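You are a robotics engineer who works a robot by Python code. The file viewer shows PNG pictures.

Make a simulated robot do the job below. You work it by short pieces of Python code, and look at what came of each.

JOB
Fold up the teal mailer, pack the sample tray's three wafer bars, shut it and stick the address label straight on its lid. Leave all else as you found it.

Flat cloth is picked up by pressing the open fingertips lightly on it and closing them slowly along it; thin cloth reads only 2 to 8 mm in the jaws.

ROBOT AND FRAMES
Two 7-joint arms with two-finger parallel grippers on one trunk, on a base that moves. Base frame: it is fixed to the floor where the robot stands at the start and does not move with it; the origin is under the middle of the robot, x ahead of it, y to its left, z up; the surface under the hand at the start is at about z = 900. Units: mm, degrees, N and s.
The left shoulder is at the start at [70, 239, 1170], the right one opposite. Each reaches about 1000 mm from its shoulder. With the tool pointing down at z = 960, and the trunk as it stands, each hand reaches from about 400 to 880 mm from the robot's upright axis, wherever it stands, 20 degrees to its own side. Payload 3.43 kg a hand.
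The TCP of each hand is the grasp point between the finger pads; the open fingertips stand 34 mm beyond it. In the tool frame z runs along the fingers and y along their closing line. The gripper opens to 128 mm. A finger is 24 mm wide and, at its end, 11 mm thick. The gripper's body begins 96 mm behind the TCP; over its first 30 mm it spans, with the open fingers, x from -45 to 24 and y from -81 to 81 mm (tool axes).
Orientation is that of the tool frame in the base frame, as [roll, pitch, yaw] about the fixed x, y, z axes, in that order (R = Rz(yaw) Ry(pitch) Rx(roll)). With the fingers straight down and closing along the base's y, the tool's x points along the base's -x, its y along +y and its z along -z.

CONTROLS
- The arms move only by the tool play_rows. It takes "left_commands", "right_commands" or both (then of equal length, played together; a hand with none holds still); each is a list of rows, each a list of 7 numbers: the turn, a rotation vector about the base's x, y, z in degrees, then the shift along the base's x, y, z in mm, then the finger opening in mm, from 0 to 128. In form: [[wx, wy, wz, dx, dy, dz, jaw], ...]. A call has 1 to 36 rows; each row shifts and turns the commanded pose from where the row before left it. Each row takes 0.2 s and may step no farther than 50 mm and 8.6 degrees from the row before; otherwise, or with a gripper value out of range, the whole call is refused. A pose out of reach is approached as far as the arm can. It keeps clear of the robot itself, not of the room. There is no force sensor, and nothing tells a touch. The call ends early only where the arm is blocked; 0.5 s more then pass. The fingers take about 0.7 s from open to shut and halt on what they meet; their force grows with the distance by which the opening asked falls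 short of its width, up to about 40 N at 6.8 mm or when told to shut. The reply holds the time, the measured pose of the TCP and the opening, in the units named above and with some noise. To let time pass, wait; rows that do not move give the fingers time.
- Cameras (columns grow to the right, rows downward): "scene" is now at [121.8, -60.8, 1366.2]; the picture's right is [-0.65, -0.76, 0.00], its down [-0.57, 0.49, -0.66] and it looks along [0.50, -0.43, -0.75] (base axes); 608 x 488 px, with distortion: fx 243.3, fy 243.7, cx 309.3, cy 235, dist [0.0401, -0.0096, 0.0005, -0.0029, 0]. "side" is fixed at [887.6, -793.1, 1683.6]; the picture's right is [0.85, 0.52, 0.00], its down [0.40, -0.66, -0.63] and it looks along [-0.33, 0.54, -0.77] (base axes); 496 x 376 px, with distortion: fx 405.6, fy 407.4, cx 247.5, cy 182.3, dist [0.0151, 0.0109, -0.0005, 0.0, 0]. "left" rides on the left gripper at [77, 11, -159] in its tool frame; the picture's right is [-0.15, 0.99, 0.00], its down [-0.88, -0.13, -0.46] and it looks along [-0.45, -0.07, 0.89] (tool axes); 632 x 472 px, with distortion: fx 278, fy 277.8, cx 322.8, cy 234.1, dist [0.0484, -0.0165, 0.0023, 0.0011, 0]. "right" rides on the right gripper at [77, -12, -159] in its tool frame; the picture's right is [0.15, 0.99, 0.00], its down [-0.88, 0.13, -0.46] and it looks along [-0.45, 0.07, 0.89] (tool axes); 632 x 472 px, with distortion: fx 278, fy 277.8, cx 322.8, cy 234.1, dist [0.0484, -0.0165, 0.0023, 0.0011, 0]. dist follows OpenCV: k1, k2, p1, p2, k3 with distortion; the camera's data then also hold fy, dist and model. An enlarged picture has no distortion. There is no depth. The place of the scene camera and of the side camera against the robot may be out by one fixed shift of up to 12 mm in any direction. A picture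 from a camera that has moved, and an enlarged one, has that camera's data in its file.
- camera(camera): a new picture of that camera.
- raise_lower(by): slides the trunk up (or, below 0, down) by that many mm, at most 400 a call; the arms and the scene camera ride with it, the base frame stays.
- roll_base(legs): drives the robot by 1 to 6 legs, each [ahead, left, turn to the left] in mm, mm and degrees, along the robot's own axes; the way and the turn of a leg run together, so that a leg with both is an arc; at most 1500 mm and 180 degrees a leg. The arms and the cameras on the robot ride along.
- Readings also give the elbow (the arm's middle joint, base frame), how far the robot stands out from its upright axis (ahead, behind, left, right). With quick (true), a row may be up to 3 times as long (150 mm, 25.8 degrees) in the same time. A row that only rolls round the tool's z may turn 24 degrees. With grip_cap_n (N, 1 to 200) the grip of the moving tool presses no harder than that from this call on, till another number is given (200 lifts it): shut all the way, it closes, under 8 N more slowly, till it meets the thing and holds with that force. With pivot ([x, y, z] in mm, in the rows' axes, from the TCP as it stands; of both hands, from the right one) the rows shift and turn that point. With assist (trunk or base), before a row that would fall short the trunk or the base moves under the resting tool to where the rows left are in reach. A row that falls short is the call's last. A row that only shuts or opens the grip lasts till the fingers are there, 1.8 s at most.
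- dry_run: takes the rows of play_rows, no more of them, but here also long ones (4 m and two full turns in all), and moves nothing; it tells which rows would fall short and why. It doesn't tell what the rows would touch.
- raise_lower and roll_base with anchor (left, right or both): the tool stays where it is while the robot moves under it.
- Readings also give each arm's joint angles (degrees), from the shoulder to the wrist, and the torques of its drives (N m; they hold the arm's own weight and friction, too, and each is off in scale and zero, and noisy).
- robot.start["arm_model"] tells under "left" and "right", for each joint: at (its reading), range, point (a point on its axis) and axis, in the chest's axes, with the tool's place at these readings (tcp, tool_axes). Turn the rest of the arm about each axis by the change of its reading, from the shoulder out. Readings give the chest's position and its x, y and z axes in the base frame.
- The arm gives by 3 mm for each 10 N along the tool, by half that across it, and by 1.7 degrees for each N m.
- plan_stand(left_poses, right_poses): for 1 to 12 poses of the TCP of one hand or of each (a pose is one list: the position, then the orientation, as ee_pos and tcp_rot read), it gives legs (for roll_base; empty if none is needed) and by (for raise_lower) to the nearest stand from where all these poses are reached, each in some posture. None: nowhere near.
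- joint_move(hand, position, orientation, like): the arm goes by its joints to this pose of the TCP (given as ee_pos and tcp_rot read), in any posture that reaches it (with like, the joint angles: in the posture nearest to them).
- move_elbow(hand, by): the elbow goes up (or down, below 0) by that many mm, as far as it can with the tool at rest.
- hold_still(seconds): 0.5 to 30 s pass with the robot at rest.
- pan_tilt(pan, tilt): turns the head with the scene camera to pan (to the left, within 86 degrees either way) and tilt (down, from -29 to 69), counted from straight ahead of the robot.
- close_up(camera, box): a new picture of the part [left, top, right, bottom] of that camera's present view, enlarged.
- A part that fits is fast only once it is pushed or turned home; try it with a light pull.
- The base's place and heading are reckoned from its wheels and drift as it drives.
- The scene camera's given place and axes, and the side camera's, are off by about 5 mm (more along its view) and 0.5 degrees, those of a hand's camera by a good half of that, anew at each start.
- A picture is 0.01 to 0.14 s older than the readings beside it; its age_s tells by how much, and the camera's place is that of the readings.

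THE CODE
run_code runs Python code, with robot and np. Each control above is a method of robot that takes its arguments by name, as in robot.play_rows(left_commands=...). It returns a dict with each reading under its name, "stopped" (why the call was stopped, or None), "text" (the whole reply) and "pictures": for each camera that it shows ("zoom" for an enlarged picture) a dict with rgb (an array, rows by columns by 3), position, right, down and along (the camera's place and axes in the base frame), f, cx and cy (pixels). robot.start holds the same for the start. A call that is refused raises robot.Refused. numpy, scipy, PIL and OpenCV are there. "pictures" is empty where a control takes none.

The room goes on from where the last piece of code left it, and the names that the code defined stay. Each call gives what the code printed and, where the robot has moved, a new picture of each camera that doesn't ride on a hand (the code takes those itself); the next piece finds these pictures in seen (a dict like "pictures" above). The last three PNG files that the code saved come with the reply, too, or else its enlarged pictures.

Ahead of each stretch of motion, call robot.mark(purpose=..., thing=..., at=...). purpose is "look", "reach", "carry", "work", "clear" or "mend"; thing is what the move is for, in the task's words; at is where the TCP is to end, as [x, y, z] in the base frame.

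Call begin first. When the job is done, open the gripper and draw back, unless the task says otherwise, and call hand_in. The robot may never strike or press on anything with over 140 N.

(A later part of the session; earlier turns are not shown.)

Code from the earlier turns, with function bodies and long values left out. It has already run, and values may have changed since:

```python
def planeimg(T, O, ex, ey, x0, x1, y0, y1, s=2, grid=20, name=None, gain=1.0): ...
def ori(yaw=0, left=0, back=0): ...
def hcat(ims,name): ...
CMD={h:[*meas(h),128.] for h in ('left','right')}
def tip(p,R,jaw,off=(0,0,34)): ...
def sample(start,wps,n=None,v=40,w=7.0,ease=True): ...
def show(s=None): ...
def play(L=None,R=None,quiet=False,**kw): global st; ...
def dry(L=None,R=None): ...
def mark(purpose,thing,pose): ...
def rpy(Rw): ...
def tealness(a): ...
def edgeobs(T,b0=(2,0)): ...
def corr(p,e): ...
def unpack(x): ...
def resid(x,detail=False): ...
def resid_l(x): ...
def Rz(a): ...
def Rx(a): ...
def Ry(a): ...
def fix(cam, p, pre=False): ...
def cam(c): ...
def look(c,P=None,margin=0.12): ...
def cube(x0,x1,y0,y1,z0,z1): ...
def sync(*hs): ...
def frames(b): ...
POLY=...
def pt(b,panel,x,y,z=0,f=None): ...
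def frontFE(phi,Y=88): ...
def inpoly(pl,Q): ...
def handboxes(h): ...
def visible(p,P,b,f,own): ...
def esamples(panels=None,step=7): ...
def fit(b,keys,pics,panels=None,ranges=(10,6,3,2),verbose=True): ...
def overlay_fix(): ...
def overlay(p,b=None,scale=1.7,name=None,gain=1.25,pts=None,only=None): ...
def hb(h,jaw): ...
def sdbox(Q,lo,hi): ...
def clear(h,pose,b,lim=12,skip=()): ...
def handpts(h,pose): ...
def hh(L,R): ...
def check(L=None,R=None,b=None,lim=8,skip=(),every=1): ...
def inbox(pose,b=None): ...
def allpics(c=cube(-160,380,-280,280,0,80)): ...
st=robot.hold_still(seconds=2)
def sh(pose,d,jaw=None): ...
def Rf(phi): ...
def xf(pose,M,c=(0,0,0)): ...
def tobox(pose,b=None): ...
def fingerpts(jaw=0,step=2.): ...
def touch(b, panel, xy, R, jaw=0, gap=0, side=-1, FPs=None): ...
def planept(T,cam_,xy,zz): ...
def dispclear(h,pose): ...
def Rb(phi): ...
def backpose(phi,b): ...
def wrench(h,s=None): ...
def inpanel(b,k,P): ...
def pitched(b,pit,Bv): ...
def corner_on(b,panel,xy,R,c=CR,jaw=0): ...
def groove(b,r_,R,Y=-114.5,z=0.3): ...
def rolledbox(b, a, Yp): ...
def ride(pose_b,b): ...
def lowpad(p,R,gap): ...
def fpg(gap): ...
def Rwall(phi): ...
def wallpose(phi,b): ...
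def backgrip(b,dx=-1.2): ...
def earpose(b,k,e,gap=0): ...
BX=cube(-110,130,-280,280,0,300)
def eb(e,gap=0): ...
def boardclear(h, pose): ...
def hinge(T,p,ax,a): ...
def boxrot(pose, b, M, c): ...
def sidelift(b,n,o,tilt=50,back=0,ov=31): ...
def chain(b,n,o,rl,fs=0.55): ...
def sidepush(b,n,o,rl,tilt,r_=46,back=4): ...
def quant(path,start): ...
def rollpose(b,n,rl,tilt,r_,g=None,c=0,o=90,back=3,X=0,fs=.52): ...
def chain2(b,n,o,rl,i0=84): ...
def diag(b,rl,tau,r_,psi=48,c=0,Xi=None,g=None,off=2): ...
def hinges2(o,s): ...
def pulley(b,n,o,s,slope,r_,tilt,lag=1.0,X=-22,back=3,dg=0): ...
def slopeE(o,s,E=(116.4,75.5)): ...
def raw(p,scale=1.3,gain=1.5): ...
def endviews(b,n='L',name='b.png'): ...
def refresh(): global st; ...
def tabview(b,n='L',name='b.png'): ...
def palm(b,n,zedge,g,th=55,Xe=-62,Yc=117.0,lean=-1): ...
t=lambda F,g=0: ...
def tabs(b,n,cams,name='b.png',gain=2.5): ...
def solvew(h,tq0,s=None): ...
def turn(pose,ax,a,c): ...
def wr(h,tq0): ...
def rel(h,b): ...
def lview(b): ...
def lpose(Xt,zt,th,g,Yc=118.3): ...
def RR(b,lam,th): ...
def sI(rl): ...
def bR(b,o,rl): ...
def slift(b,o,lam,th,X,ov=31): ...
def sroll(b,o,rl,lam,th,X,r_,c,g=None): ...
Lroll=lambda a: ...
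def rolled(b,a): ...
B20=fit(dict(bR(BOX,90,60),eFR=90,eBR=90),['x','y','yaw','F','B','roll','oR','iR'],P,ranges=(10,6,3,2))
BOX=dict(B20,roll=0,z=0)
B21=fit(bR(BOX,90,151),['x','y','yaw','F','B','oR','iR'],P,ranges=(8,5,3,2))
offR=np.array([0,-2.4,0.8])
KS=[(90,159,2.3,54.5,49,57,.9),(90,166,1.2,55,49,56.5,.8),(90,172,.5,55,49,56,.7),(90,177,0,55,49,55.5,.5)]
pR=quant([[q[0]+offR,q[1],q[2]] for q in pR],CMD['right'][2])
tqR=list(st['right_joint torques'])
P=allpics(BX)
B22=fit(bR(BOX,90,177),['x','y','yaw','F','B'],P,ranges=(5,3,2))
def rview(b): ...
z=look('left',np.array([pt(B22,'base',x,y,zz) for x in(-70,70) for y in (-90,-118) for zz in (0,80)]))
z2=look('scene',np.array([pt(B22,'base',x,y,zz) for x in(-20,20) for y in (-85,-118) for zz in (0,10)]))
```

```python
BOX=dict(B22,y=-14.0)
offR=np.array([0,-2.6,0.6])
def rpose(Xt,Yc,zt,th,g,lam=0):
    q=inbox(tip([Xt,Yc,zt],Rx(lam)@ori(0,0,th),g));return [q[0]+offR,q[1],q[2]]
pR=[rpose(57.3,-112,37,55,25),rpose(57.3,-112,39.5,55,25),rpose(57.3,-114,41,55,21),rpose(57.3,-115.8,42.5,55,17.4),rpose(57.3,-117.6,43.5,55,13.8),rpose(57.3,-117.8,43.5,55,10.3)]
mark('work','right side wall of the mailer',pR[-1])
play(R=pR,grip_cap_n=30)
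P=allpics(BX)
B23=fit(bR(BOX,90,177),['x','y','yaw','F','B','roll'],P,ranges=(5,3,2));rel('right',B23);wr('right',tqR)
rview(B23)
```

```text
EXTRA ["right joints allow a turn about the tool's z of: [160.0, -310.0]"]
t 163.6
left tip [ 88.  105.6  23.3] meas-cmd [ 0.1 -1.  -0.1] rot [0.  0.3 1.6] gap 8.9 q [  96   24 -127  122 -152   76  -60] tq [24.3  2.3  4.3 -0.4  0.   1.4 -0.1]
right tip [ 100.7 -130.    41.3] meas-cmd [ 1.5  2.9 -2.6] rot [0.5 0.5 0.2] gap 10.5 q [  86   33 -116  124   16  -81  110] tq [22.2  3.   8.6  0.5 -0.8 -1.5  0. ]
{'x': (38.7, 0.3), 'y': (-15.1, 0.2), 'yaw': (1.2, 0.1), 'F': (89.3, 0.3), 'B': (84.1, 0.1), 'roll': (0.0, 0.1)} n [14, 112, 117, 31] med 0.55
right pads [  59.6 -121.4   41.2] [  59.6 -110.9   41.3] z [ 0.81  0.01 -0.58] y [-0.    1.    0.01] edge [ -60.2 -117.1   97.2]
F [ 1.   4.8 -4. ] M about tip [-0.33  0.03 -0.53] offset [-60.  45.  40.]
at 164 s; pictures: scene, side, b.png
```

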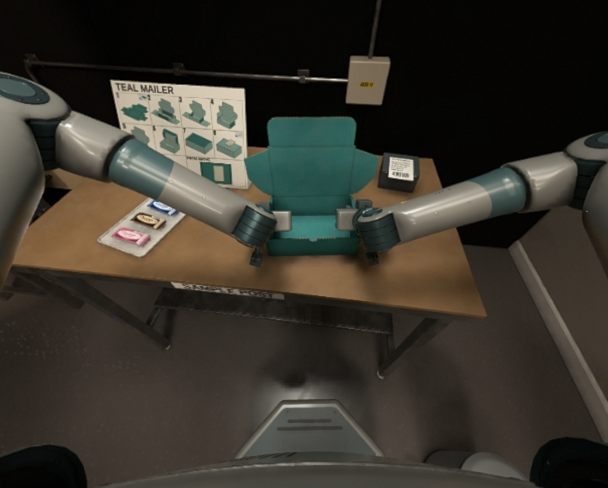

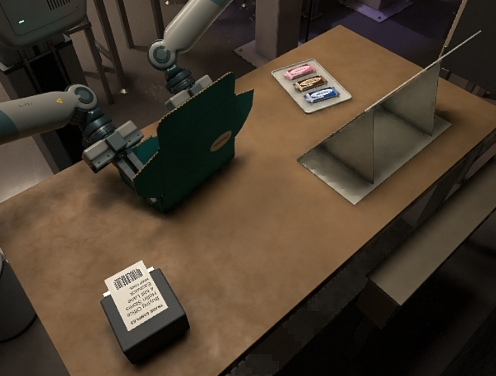

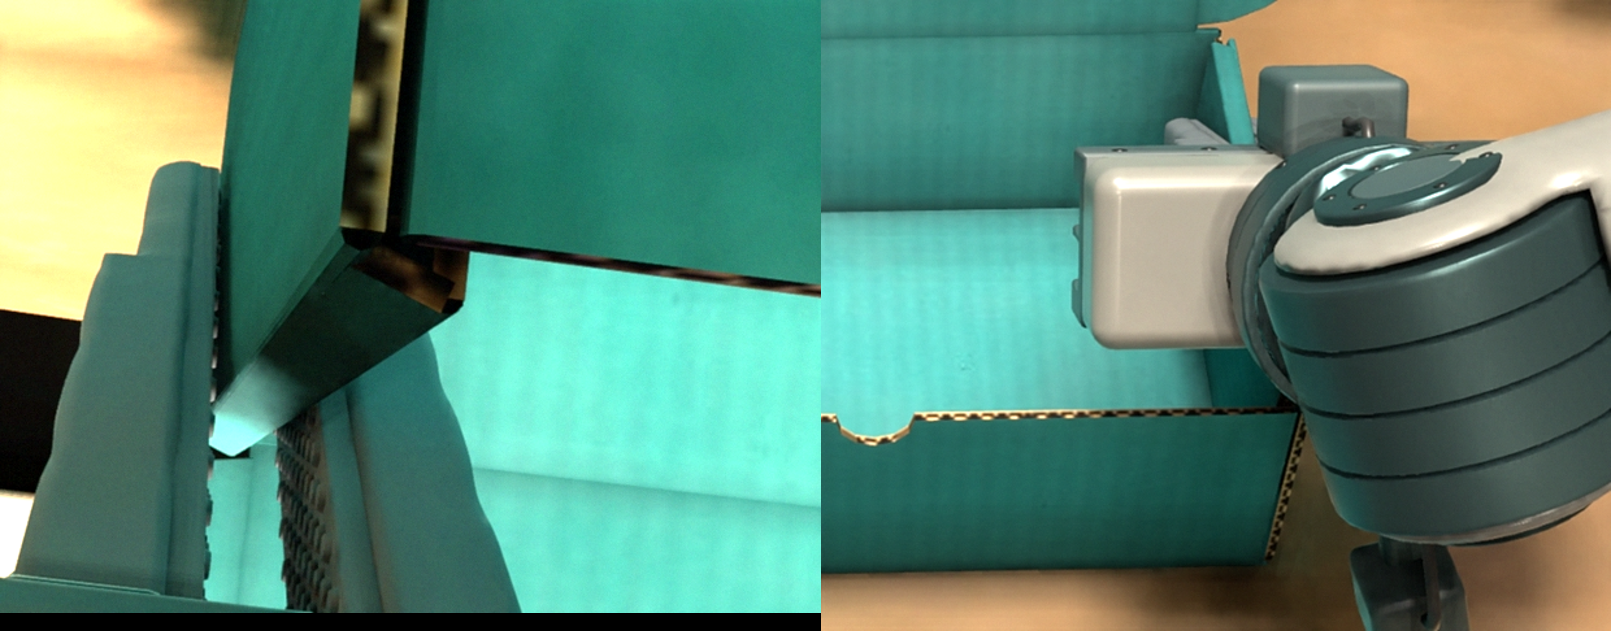

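```python
BOX=dict(B23,roll=0)
offR=np.array([-.8,-2.6,1.2])
pR=[rpose(60,-116.6,38,56.5,10.3),rpose(60.5,-116.8,35.5,58,4),rpose(60.5,-117,34.5,58.5,4),rpose(60.5,-117,32,60,4),rpose(60.5,-117,27.5,62,4),rpose(60.5,-117,23,63.7,4),rpose(60.5,-117,20,65.2,4)]
print([(tobox(q)[0]+tobox(q)[1]@[24,0,-96]).round(1) for q in pR]);dry(R=pR);print(clear('right',pR[3],bR(BOX,90,180),12))
```

```text
[array([ -62.5, -119.2,   90.9]), array([ -63.3, -119.4,   85.2]), array([ -63.7, -119.6,   83.2]), array([ -64.9, -119.6,   77.4]), array([ -66.4, -119.6,   68.5]), array([ -67.5, -119.6,   60.3]), array([ -68.4, -119.6,   53.9])]
every row is in reach
{'F': (6.4, 'body'), 'eBR': (-1.7, 'f+'), 'eFR': (-1.7, 'F+'), 'oR': (-0.2, 'body'), 'sR': (-4.7, 'F+'), 'iR': (-4.6, 'f+')}
at 164 s; pictures: scene, side
```

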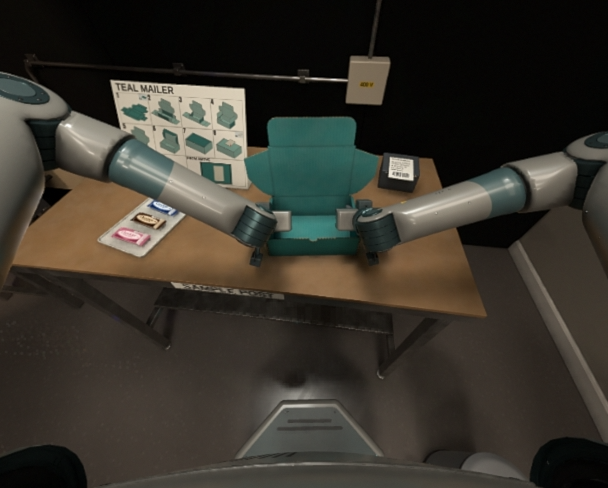

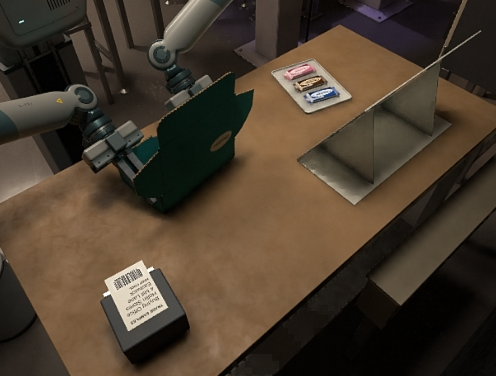

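```python
mark('work','right side wall of the mailer',pR[-1])
play(R=pR,grip_cap_n=8)
P=allpics(BX)
B24=fit(bR(BOX,90,180),['x','y','yaw','F','B'],P,ranges=(5,3,2));rel('right',B24);wr('right',tqR)
rview(B24)
```

```text
EXTRA ["right joints allow a turn about the tool's z of: [160.0, -310.0]"]
t 165.5
left tip [ 86.3 105.2  22.3] meas-cmd [-1.6 -1.5 -1. ] rot [0.1 0.4 1.7] gap 8.9 q [  95   24 -127  121 -153   76  -60] tq [24.4  3.2  4.9 -0.  -0.2  1.3 -0.2]
right tip [ 100.9 -128.3   33.8] meas-cmd [ 1.2  4.8 14.8] rot [0.6 4.2 0.3] gap 9.8 q [  83   32 -118  123    5  -84  114] tq [ 0.7  0.6 -7.   0.4  4.5  1.8 -0.1]
{'x': (38.1, 0.3), 'y': (-15.5, 0.2), 'yaw': (1.4, 0.1), 'F': (88.3, 0.3), 'B': (84.0, 0.1)} n [13, 100, 113, 18] med 0.35
right pads [  60.  -119.3   33.8] [  60.  -109.5   33.9] z [ 0.88  0.01 -0.48] y [-0.    1.    0.01] edge [ -65.4 -115.    75.8]
F [ 4.3  1.4 37. ] M about tip [ 0.14  3.91 -0.92] offset [-105.    6.   12.]
at 166 s; pictures: scene, side, b.png
```

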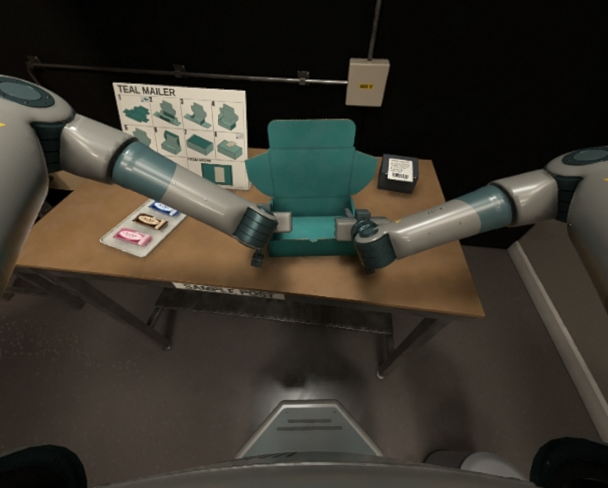

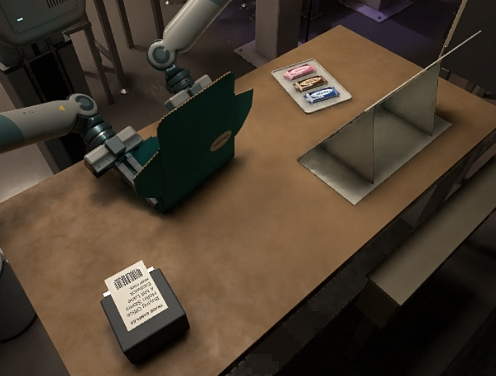

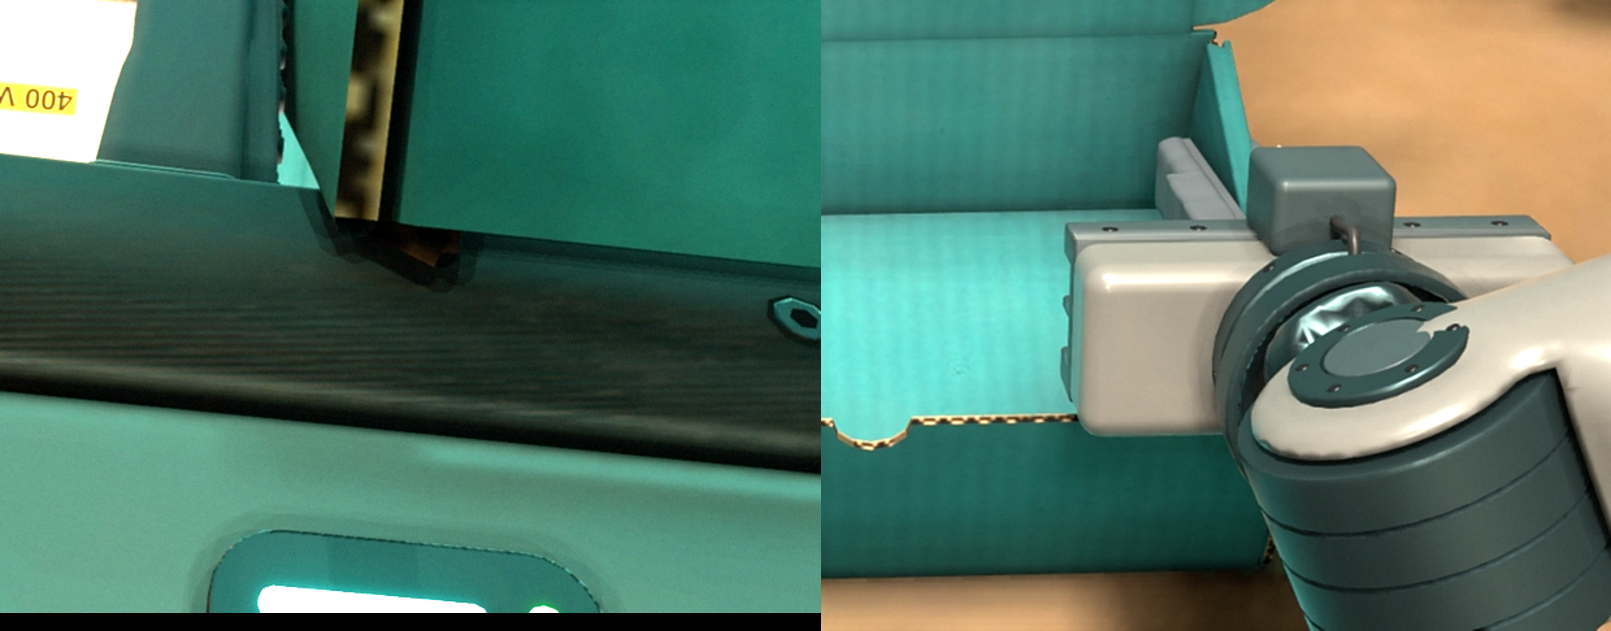

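```python
BOX=dict(B24)
c0=CMD['right'];q=turn(c0,Rz(BOX['yaw'])@[1,0,0],-1.8,pt(BOX,'base',0,-117,62))
print(tobox(q)[1][:,1].round(3),(q[0]-c0[0]).round(1))
mark('work','right side wall of the mailer',q)
play(R=[q,q,q],grip_cap_n=30)
rel('right',BOX);wr('right',tqR);rview(BOX)
```

```text
[ 0.    1.   -0.03] [ 0.  -0.9  0.1]
EXTRA ["right joints allow a turn about the tool's z of: [160.0, -310.0]"]
t 166.2
left tip [ 86.2 105.3  21.9] meas-cmd [-1.7 -1.3 -1.4] rot [-0.1  0.4  1.7] gap 8.9 q [  95   24 -127  121 -153   76  -60] tq [26.   2.9  4.9 -0.4 -0.2  1.7 -0.3]
right tip [ 100.8 -128.1   33.5] meas-cmd [ 1.1  6.1 14.6] rot [1.6 4.4 0.2] gap 9.1 q [  83   32 -118  123    5  -84  113] tq [ 0.7  2.5 -7.7 -0.2  4.2  0.8 -0.5]
right pads [  59.8 -118.7   33.5] [  59.8 -109.6   33.5] z [ 0.87  0.   -0.49] y [-0.  1. -0.] edge [ -65.4 -114.2   76. ]
F [ 5.8  5.2 37.4] M about tip [ 0.18  4.82 -1.23] offset [-128.    9.   18.]
at 166 s; pictures: scene, side, b.png
```

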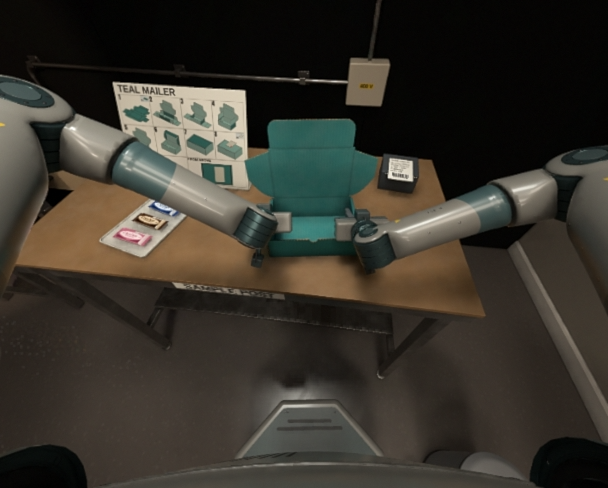

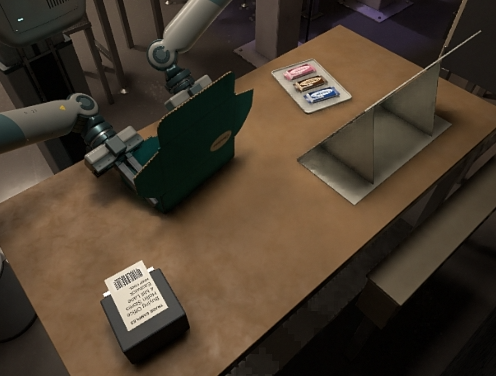

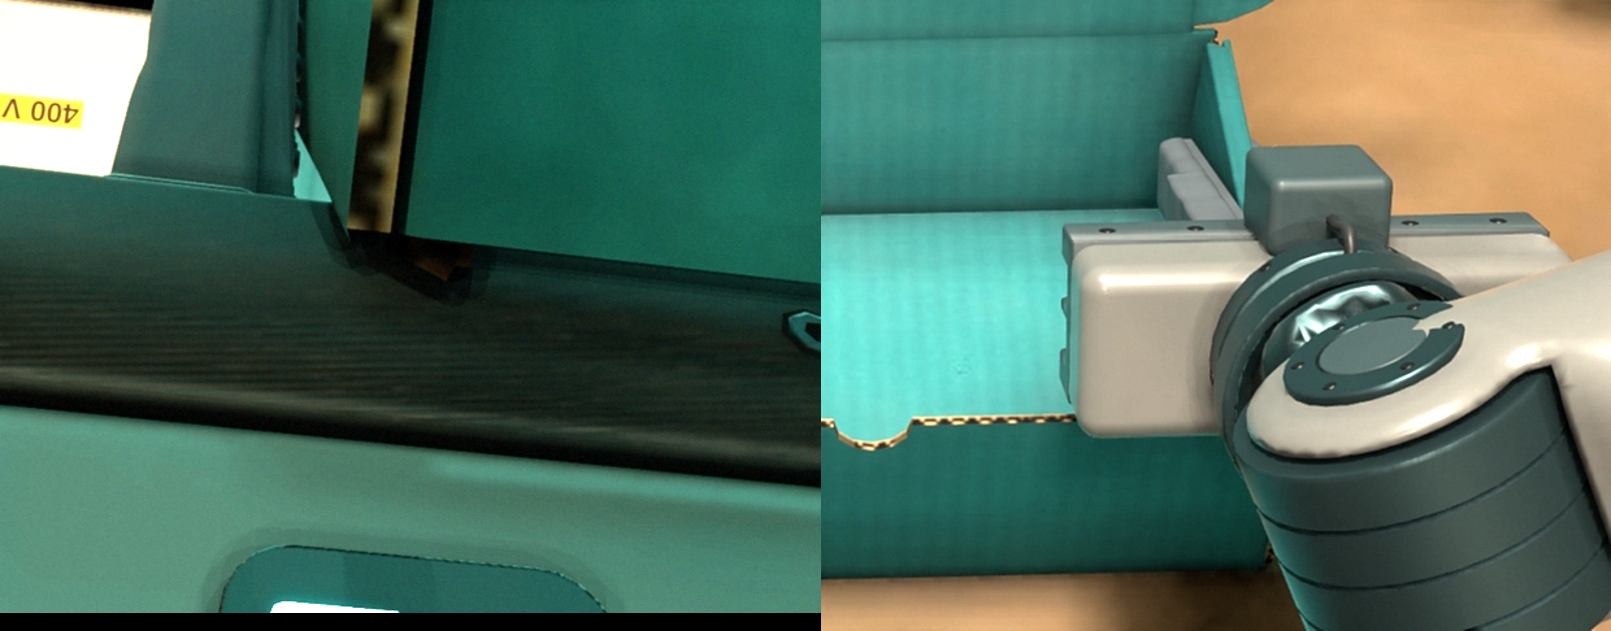

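```python
c0=CMD['left'];up=-c0[1][:,2]
w=[[c0[0]+up*50+[0,0,12],c0[1],30.],inbox(tip([-20,120,112],ori(5,0,32),34))]
pL=[[c0[0],c0[1],30.]]*2+sample([c0[0],c0[1],30.],w,v=36,w=7.5);pL=quant(pL,0)
check(L=pL,b=BOX,lim=6)
mark('clear','left side wall of the mailer',pL[-1])
play(L=pL,grip_cap_n=200)
P=allpics(BX)
B25=fit(BOX,['x','y','yaw','F','B'],P,ranges=(8,5,3,2))
hcat([overlay(P[0],B25,1.3),overlay(P[2],B25,1.3)],'a.png')
tabs(B25,'R',[('left',(-55,-25)),('left',(22,58))])
```

```text
0 L {'sL': (4.7, 'F-'), 'iL': (4.8, 'F-')} R {} hh 107.7
1 L {'sL': (4.7, 'F-'), 'iL': (4.8, 'F-')} R {} hh 107.7
2 L {'sL': (4.7, 'F-'), 'iL': (4.8, 'F-')} R {} hh 108.2
3 L {'sL': (5.0, 'f-'), 'iL': (5.1, 'f-')} R {} hh 109.0
4 L {'sL': (5.5, 'f-'), 'iL': (5.6, 'f-')} R {} hh 113.2
EXTRA ["left joints allow a turn about the tool's z of: [130.0, -260.0]"]
t 169.5
left tip [ 15.5 106.6 110.4] meas-cmd [ 0.6  1.8 -1.5] rot [0.7 0.4 1.2] gap 33.2 q [ 108   27 -117  129 -121   76  -64] tq [23.2 -0.2  6.8 -1.4 -0.5  0.3  0.1]
right tip [ 100.1 -129.    32.4] meas-cmd [ 0.5  5.5 13.6] rot [0.9 4.7 0.1] gap 9.1 q [  83   31 -118  123    6  -85  112] tq [ 3.2  2.2 -5.7  0.2  3.7  1.2 -0.1]
{'x': (38.0, 0.5), 'y': (-14.7, 0.2), 'yaw': (1.4, 0.1), 'F': (89.1, 0.4), 'B': (84.0, 0.1)} n [39, 99, 95, 18] med 0.32
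at 170 s; pictures: scene, side, a.png, b.png
```

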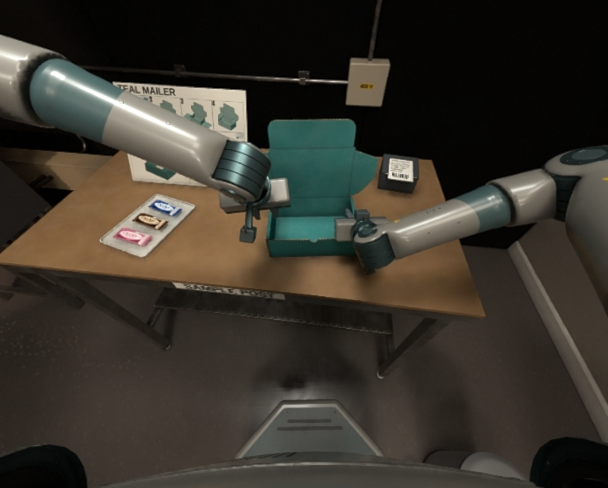

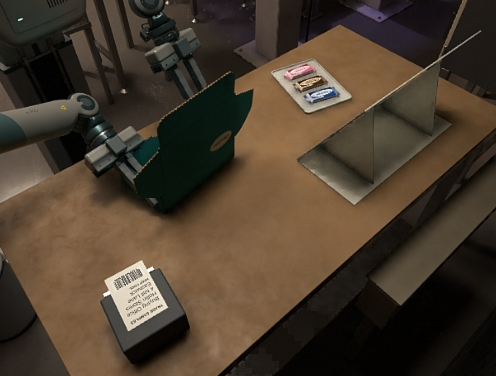

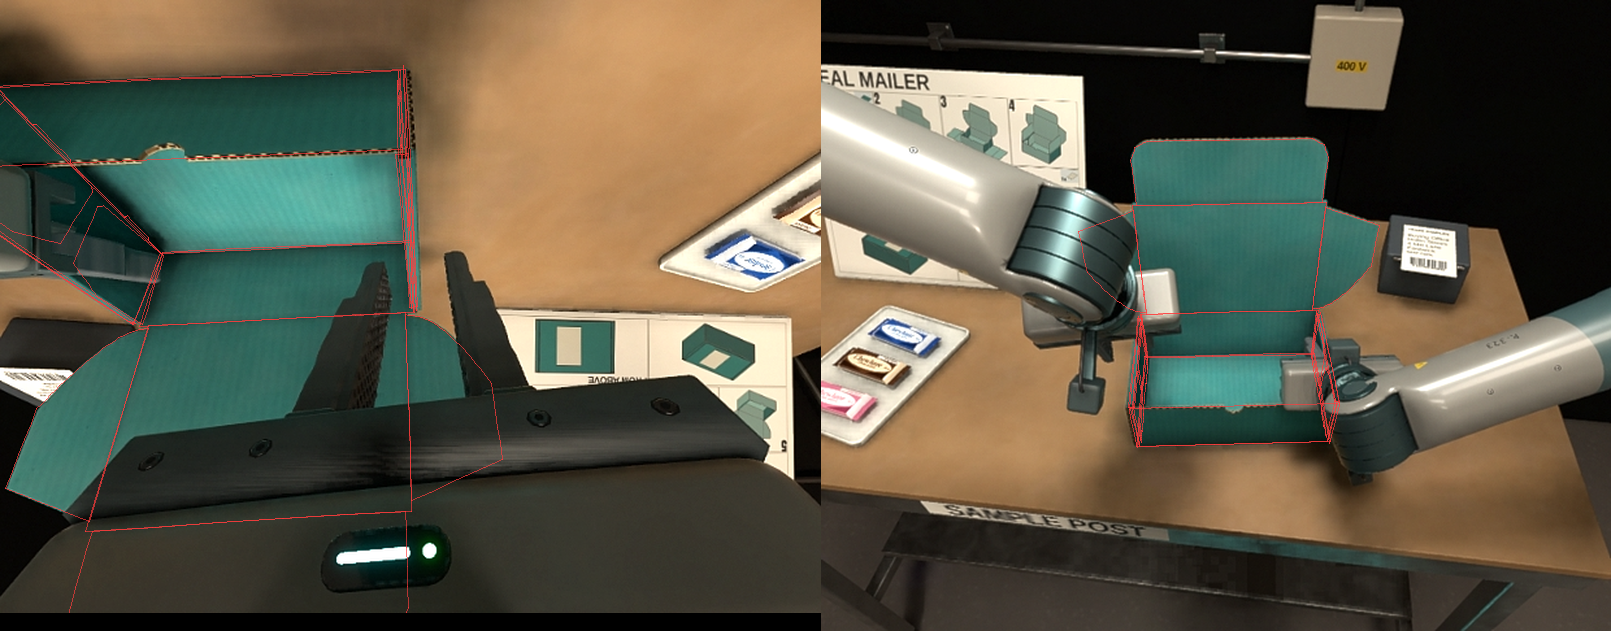

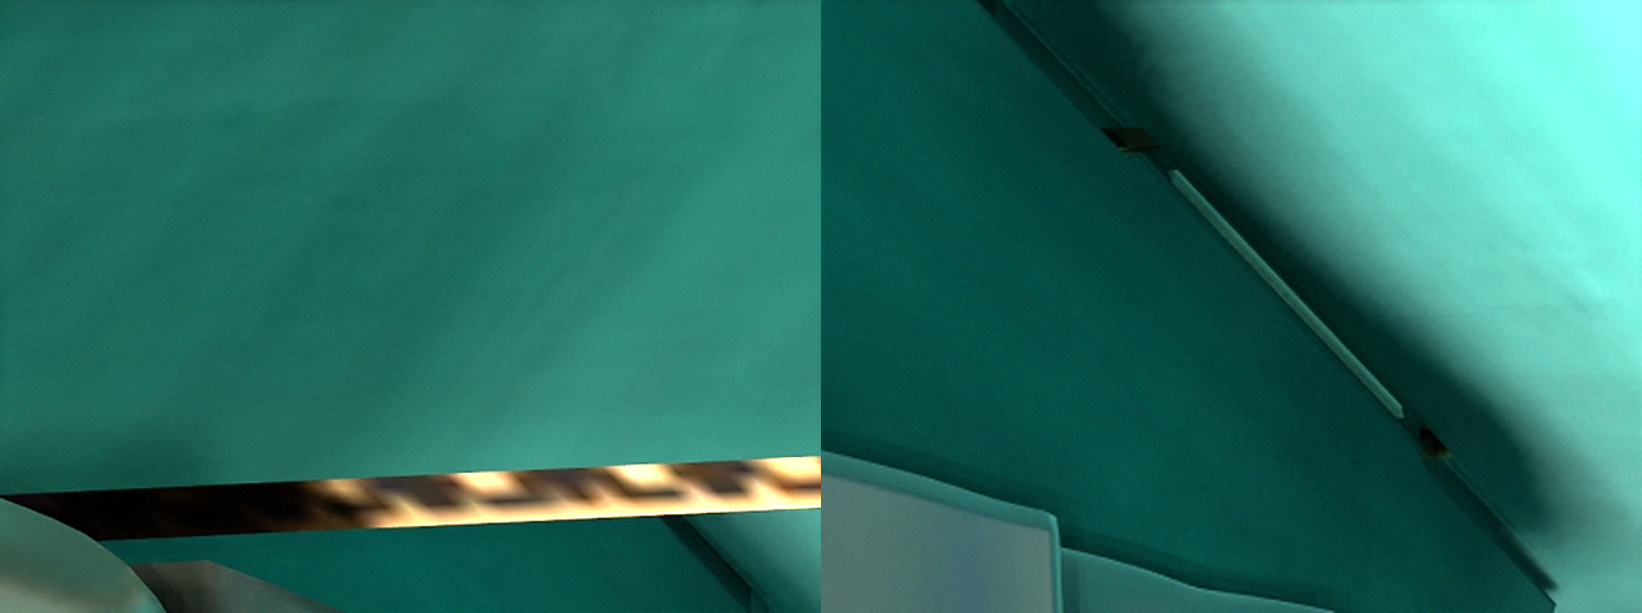

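```python
BOX=dict(B25)
axX=Rz(BOX['yaw'])@np.array([1.,0,0]);axY=Rz(BOX['yaw'])@np.array([0,1.,0])
c0=CMD['right'];tp_=c0[0]+34*c0[1][:,2]
def adj(dz,dth,dl):
    q=turn(c0,axY,-dth,tp_);q=[q[0]+[0,0,dz],q[1],q[2]];return turn(q,axX,dl,pt(BOX,'base',0,-117,62))
pR=[adj(5,-2,-1),adj(9,-3.3,-2.2),adj(9,-3.3,-2.2),adj(4,-1.5,-2),adj(0,0,-1.5)]
mark('work','right side wall of the mailer',pR[-1])
play(R=pR,grip_cap_n=20)
rel('right',BOX);wr('right',tqR)
tabs(BOX,'R',[('left',(22,58))],'a.png');rview(BOX)
```

```text
EXTRA ["right joints allow a turn about the tool's z of: [160.0, -310.0]"]
t 171.1
left tip [ 16.  106.4 110.1] meas-cmd [ 1.2  1.6 -1.8] rot [0.7 0.4 1.2] gap 33.2 q [ 108   27 -117  129 -120   76  -64] tq [23.8  0.4  6.7 -0.9 -0.4  0.2  0. ]
right tip [ 100.2 -130.5   31.5] meas-cmd [ 0.6  5.  12.7] rot [ 1.4  5.  -0.1] gap 9.4 q [  84   31 -119  123    7  -85  112] tq [ 3.3 -0.3 -5.7  2.1  3.3  1.3 -0.4]
right pads [  59.3 -122.    31.7] [  59.3 -112.6   31.4] z [ 0.87 -0.02 -0.5 ] y [ 0.    1.   -0.03] edge [ -65.4 -115.8   75.2]
F [ 8.6  1.4 31.8] M about tip [ 0.58  4.6  -1.11] offset [-136.   26.   36.]
at 171 s; pictures: scene, side, a.png, b.png
```

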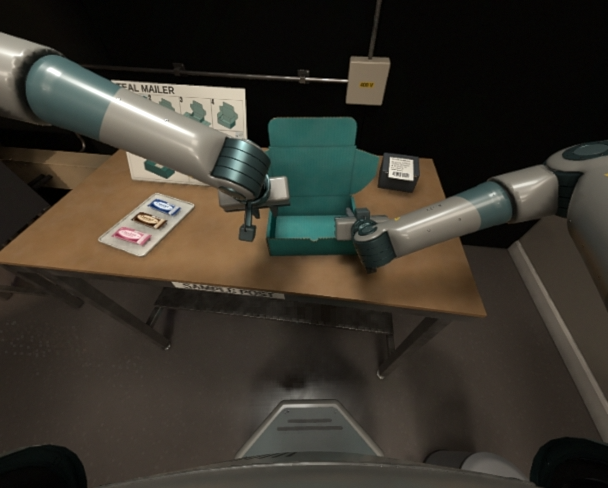

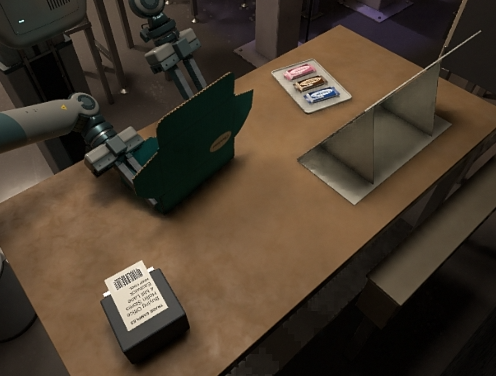

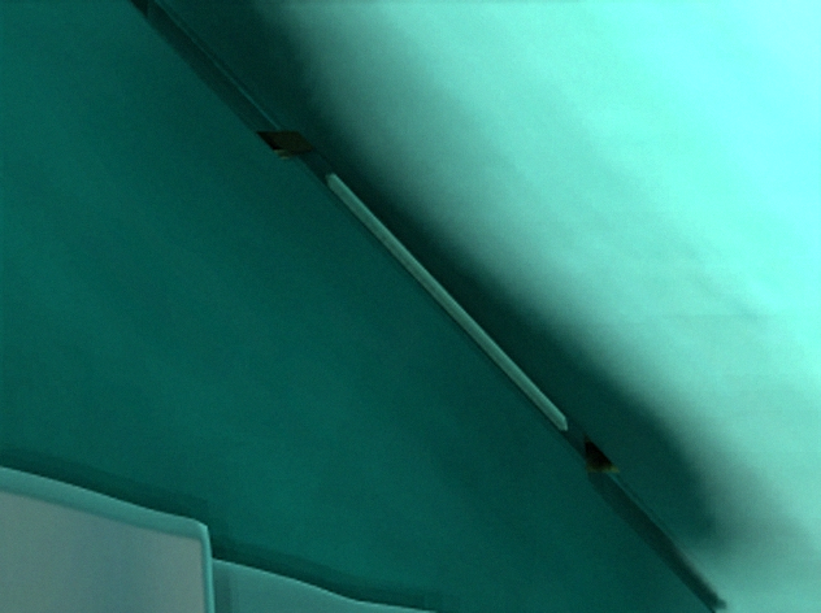

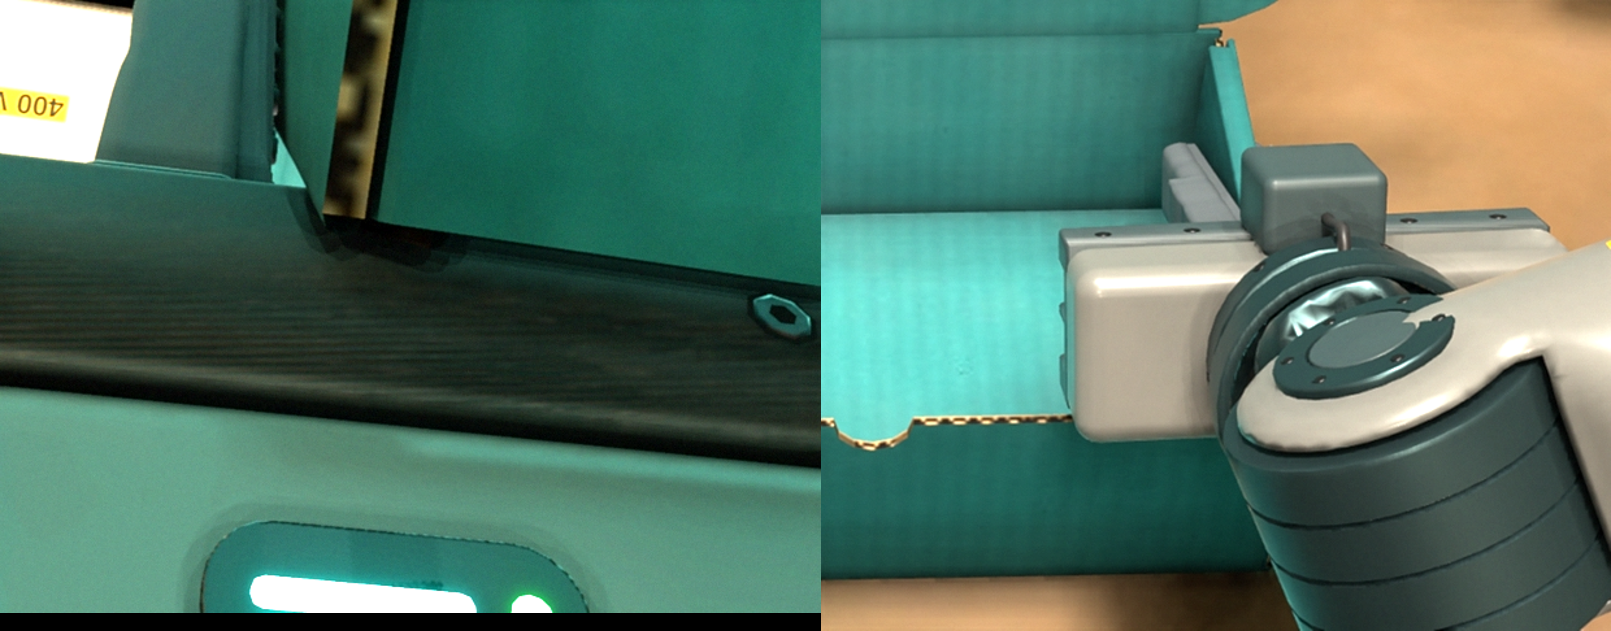

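```python
offR=np.array([-.5,-2.6,1.2])
c0=CMD['right']
pR=[[c0[0],c0[1],20.],rpose(59.5,-116.5,26,62.5,20,-1.5),rpose(59,-116.5,32,59,20,-.5),rpose(56,-116.5,36,54,20),rpose(52,-116.5,38,50,20)]
mark('clear','right side wall of the mailer',pR[-1])
play(R=pR,grip_cap_n=200)
rel('right',BOX)
P=allpics(BX)
B26=fit(dict(BOX,sR=88,iR=92),['x','y','yaw','F','B'],P,ranges=(8,5,3,2))
tabs(B26,'R',[('left',(22,58)),('scene',(22,58))],'a.png');rview(B26)
tabs(B26,'L',[('scene',(-58,-22)),('scene',(22,58))],'c.png')
```

```text
EXTRA ["right joints allow a turn about the tool's z of: [160.0, -310.0]"]
t 173.6
left tip [ 16.2 105.3 111.6] meas-cmd [ 1.4  0.4 -0.2] rot [0.9 0.5 1.3] gap 33.2 q [ 108   27 -117  129 -120   76  -64] tq [23.   0.   6.5 -1.3 -0.5  0.2  0. ]
right tip [  90.  -131.8   36.9] meas-cmd [-2.3  0.5 -2.3] rot [0.3 0.2 0.2] gap 20.5 q [  88   33 -116  124   22  -79  108] tq [21.6  0.8  8.8  0.9 -0.8 -0.5 -0. ]
right pads [  49.1 -128.6   36.8] [  49.  -108.1   36.9] z [ 0.76  0.01 -0.65] y [-0.    1.    0.01] edge [ -65.7 -119.   102.4]
{'x': (38.5, 0.2), 'y': (-16.4, 0.2), 'yaw': (1.4, 0.1), 'F': (89.7, 0.2), 'B': (84.3, 0.1)} n [42, 107, 96, 32] med 0.35
at 174 s; pictures: scene, side, a.png, b.png, c.png
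```

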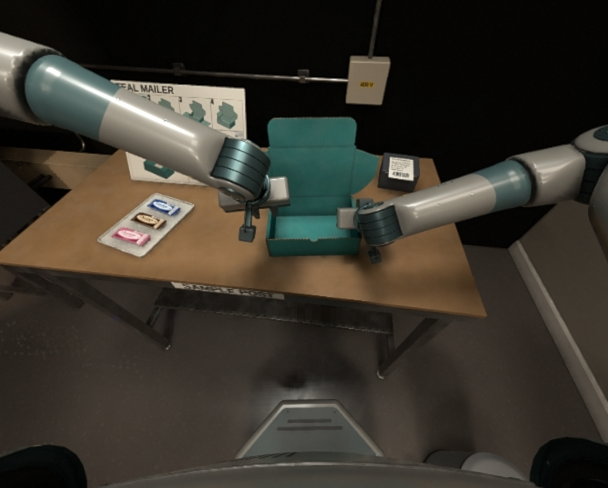

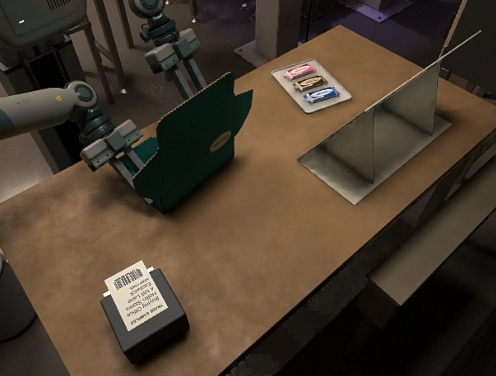

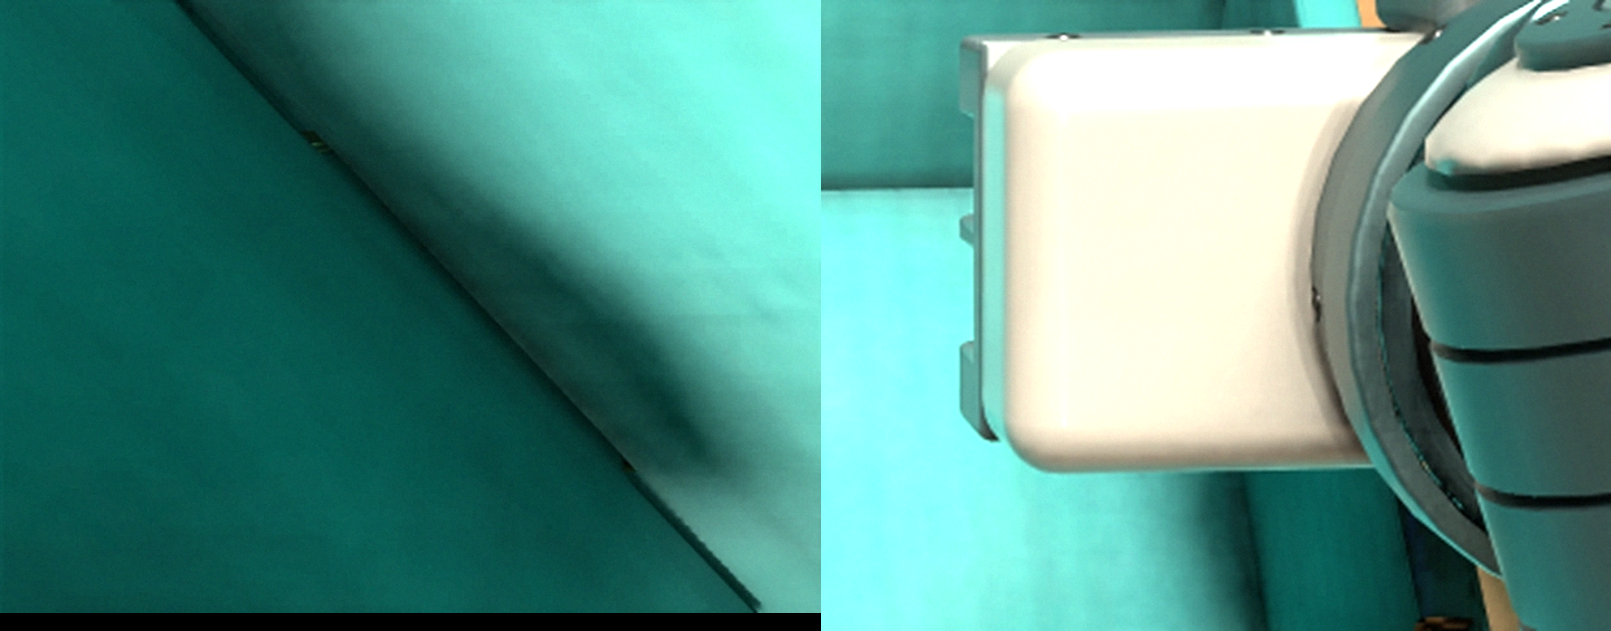

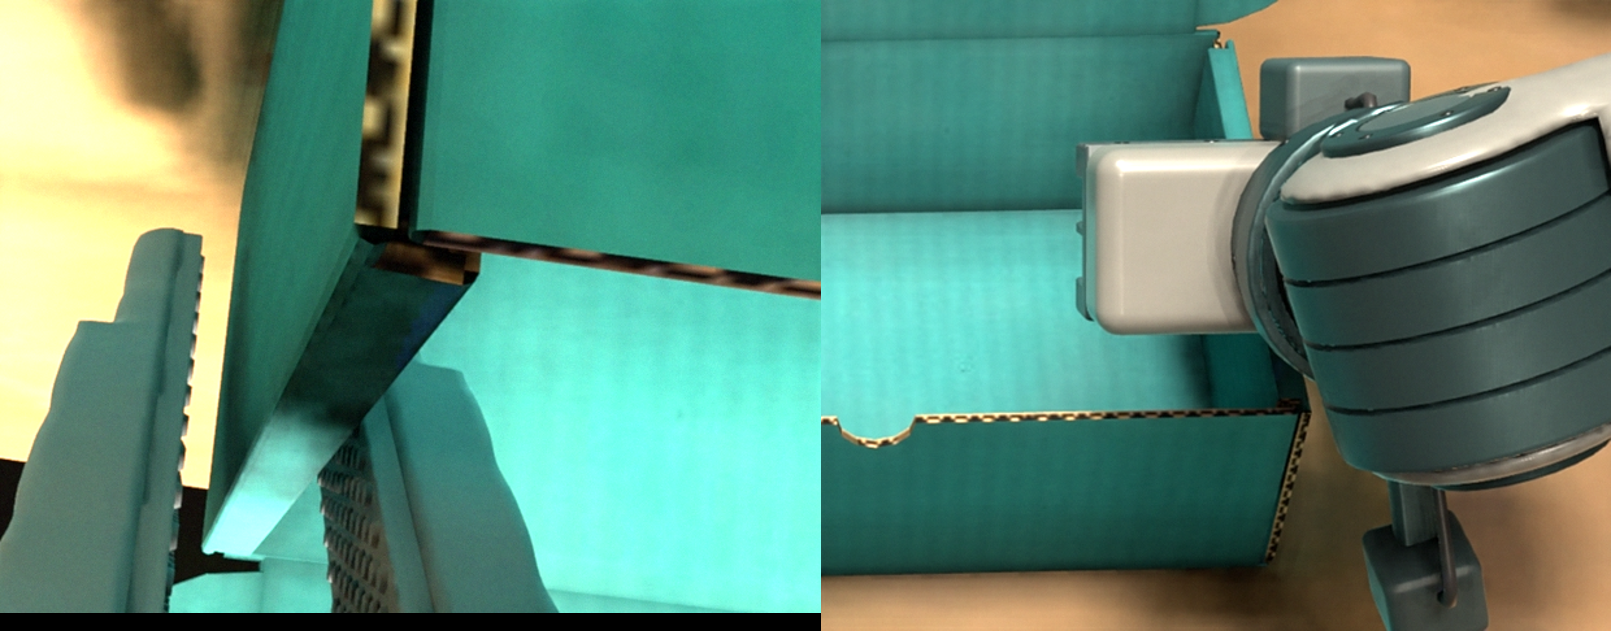

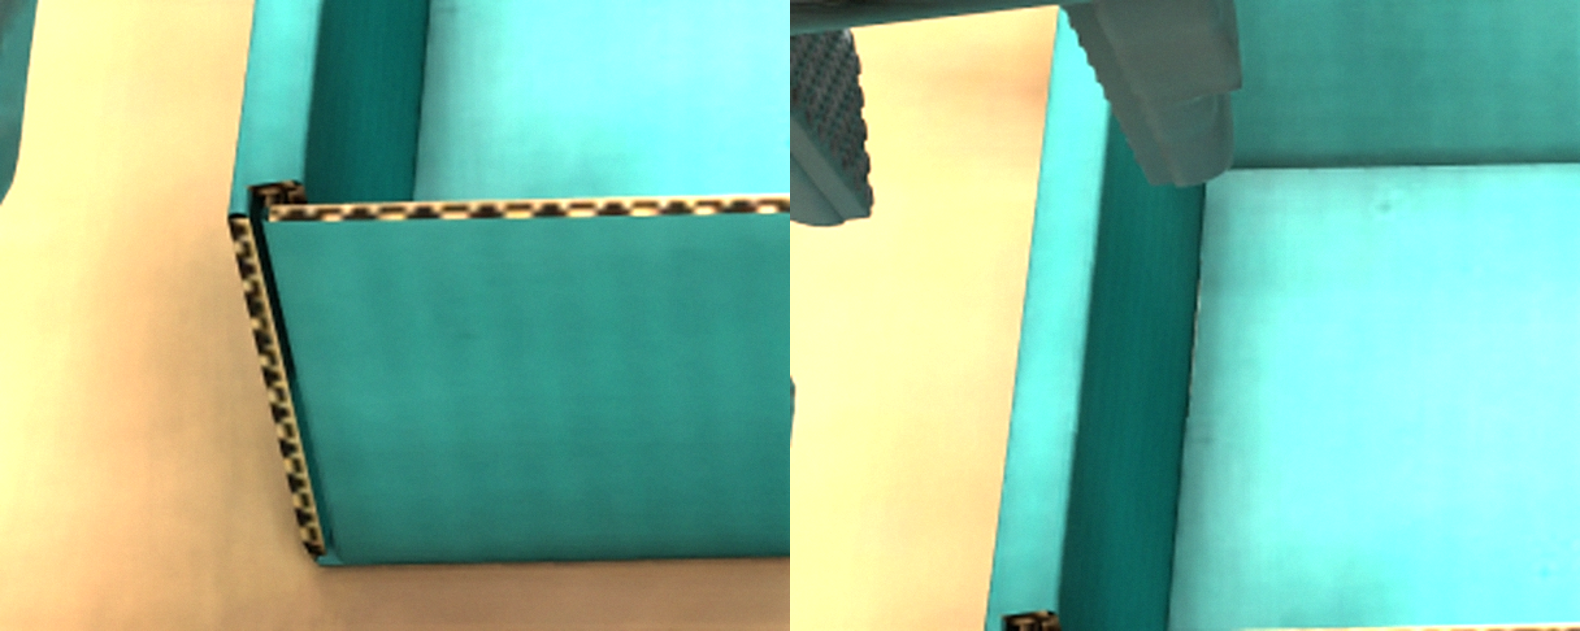

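```python
BOX=dict(B26)
print(np.round(POLY['wL'],1).tolist());print(np.round(POLY['tuck'],1).tolist());print(np.round(POLY['lid'],1).tolist())
TC=cube(-45,225,355,595,0,20)
zs=look('scene',TC,0.02);zd=look('side',TC,0.02)
ims=[planeimg((z_,[]),(0,0,17),(1,0,0),(0,1,0),-45,225,355,595,s=3.2,grid=20,gain=1.1) for z_ in (zs,zd)]
hcat(ims,'a.png')
hcat([raw(zs,1.4,1.1),raw(zd,1.7,1.1)],'b.png')
```

```text
[[153.5, 109.5], [155.5, 121.0], [161.0, 131.5], [170.0, 142.0], [183.0, 153.5], [199.0, 165.0], [216.0, 175.7], [270.4, 175.7], [293.6, 109.5]]
[[299.7, -105.3], [299.7, 105.3], [350.0, 105.3], [363.0, 99.5], [369.0, 86.0], [369.0, -86.0], [363.0, -99.5], [350.0, -105.3]]
[[151.4, -109.5], [151.4, 109.5], [299.7, 109.5], [299.7, -109.5]]
at 174 s; pictures: a.png, b.png
```

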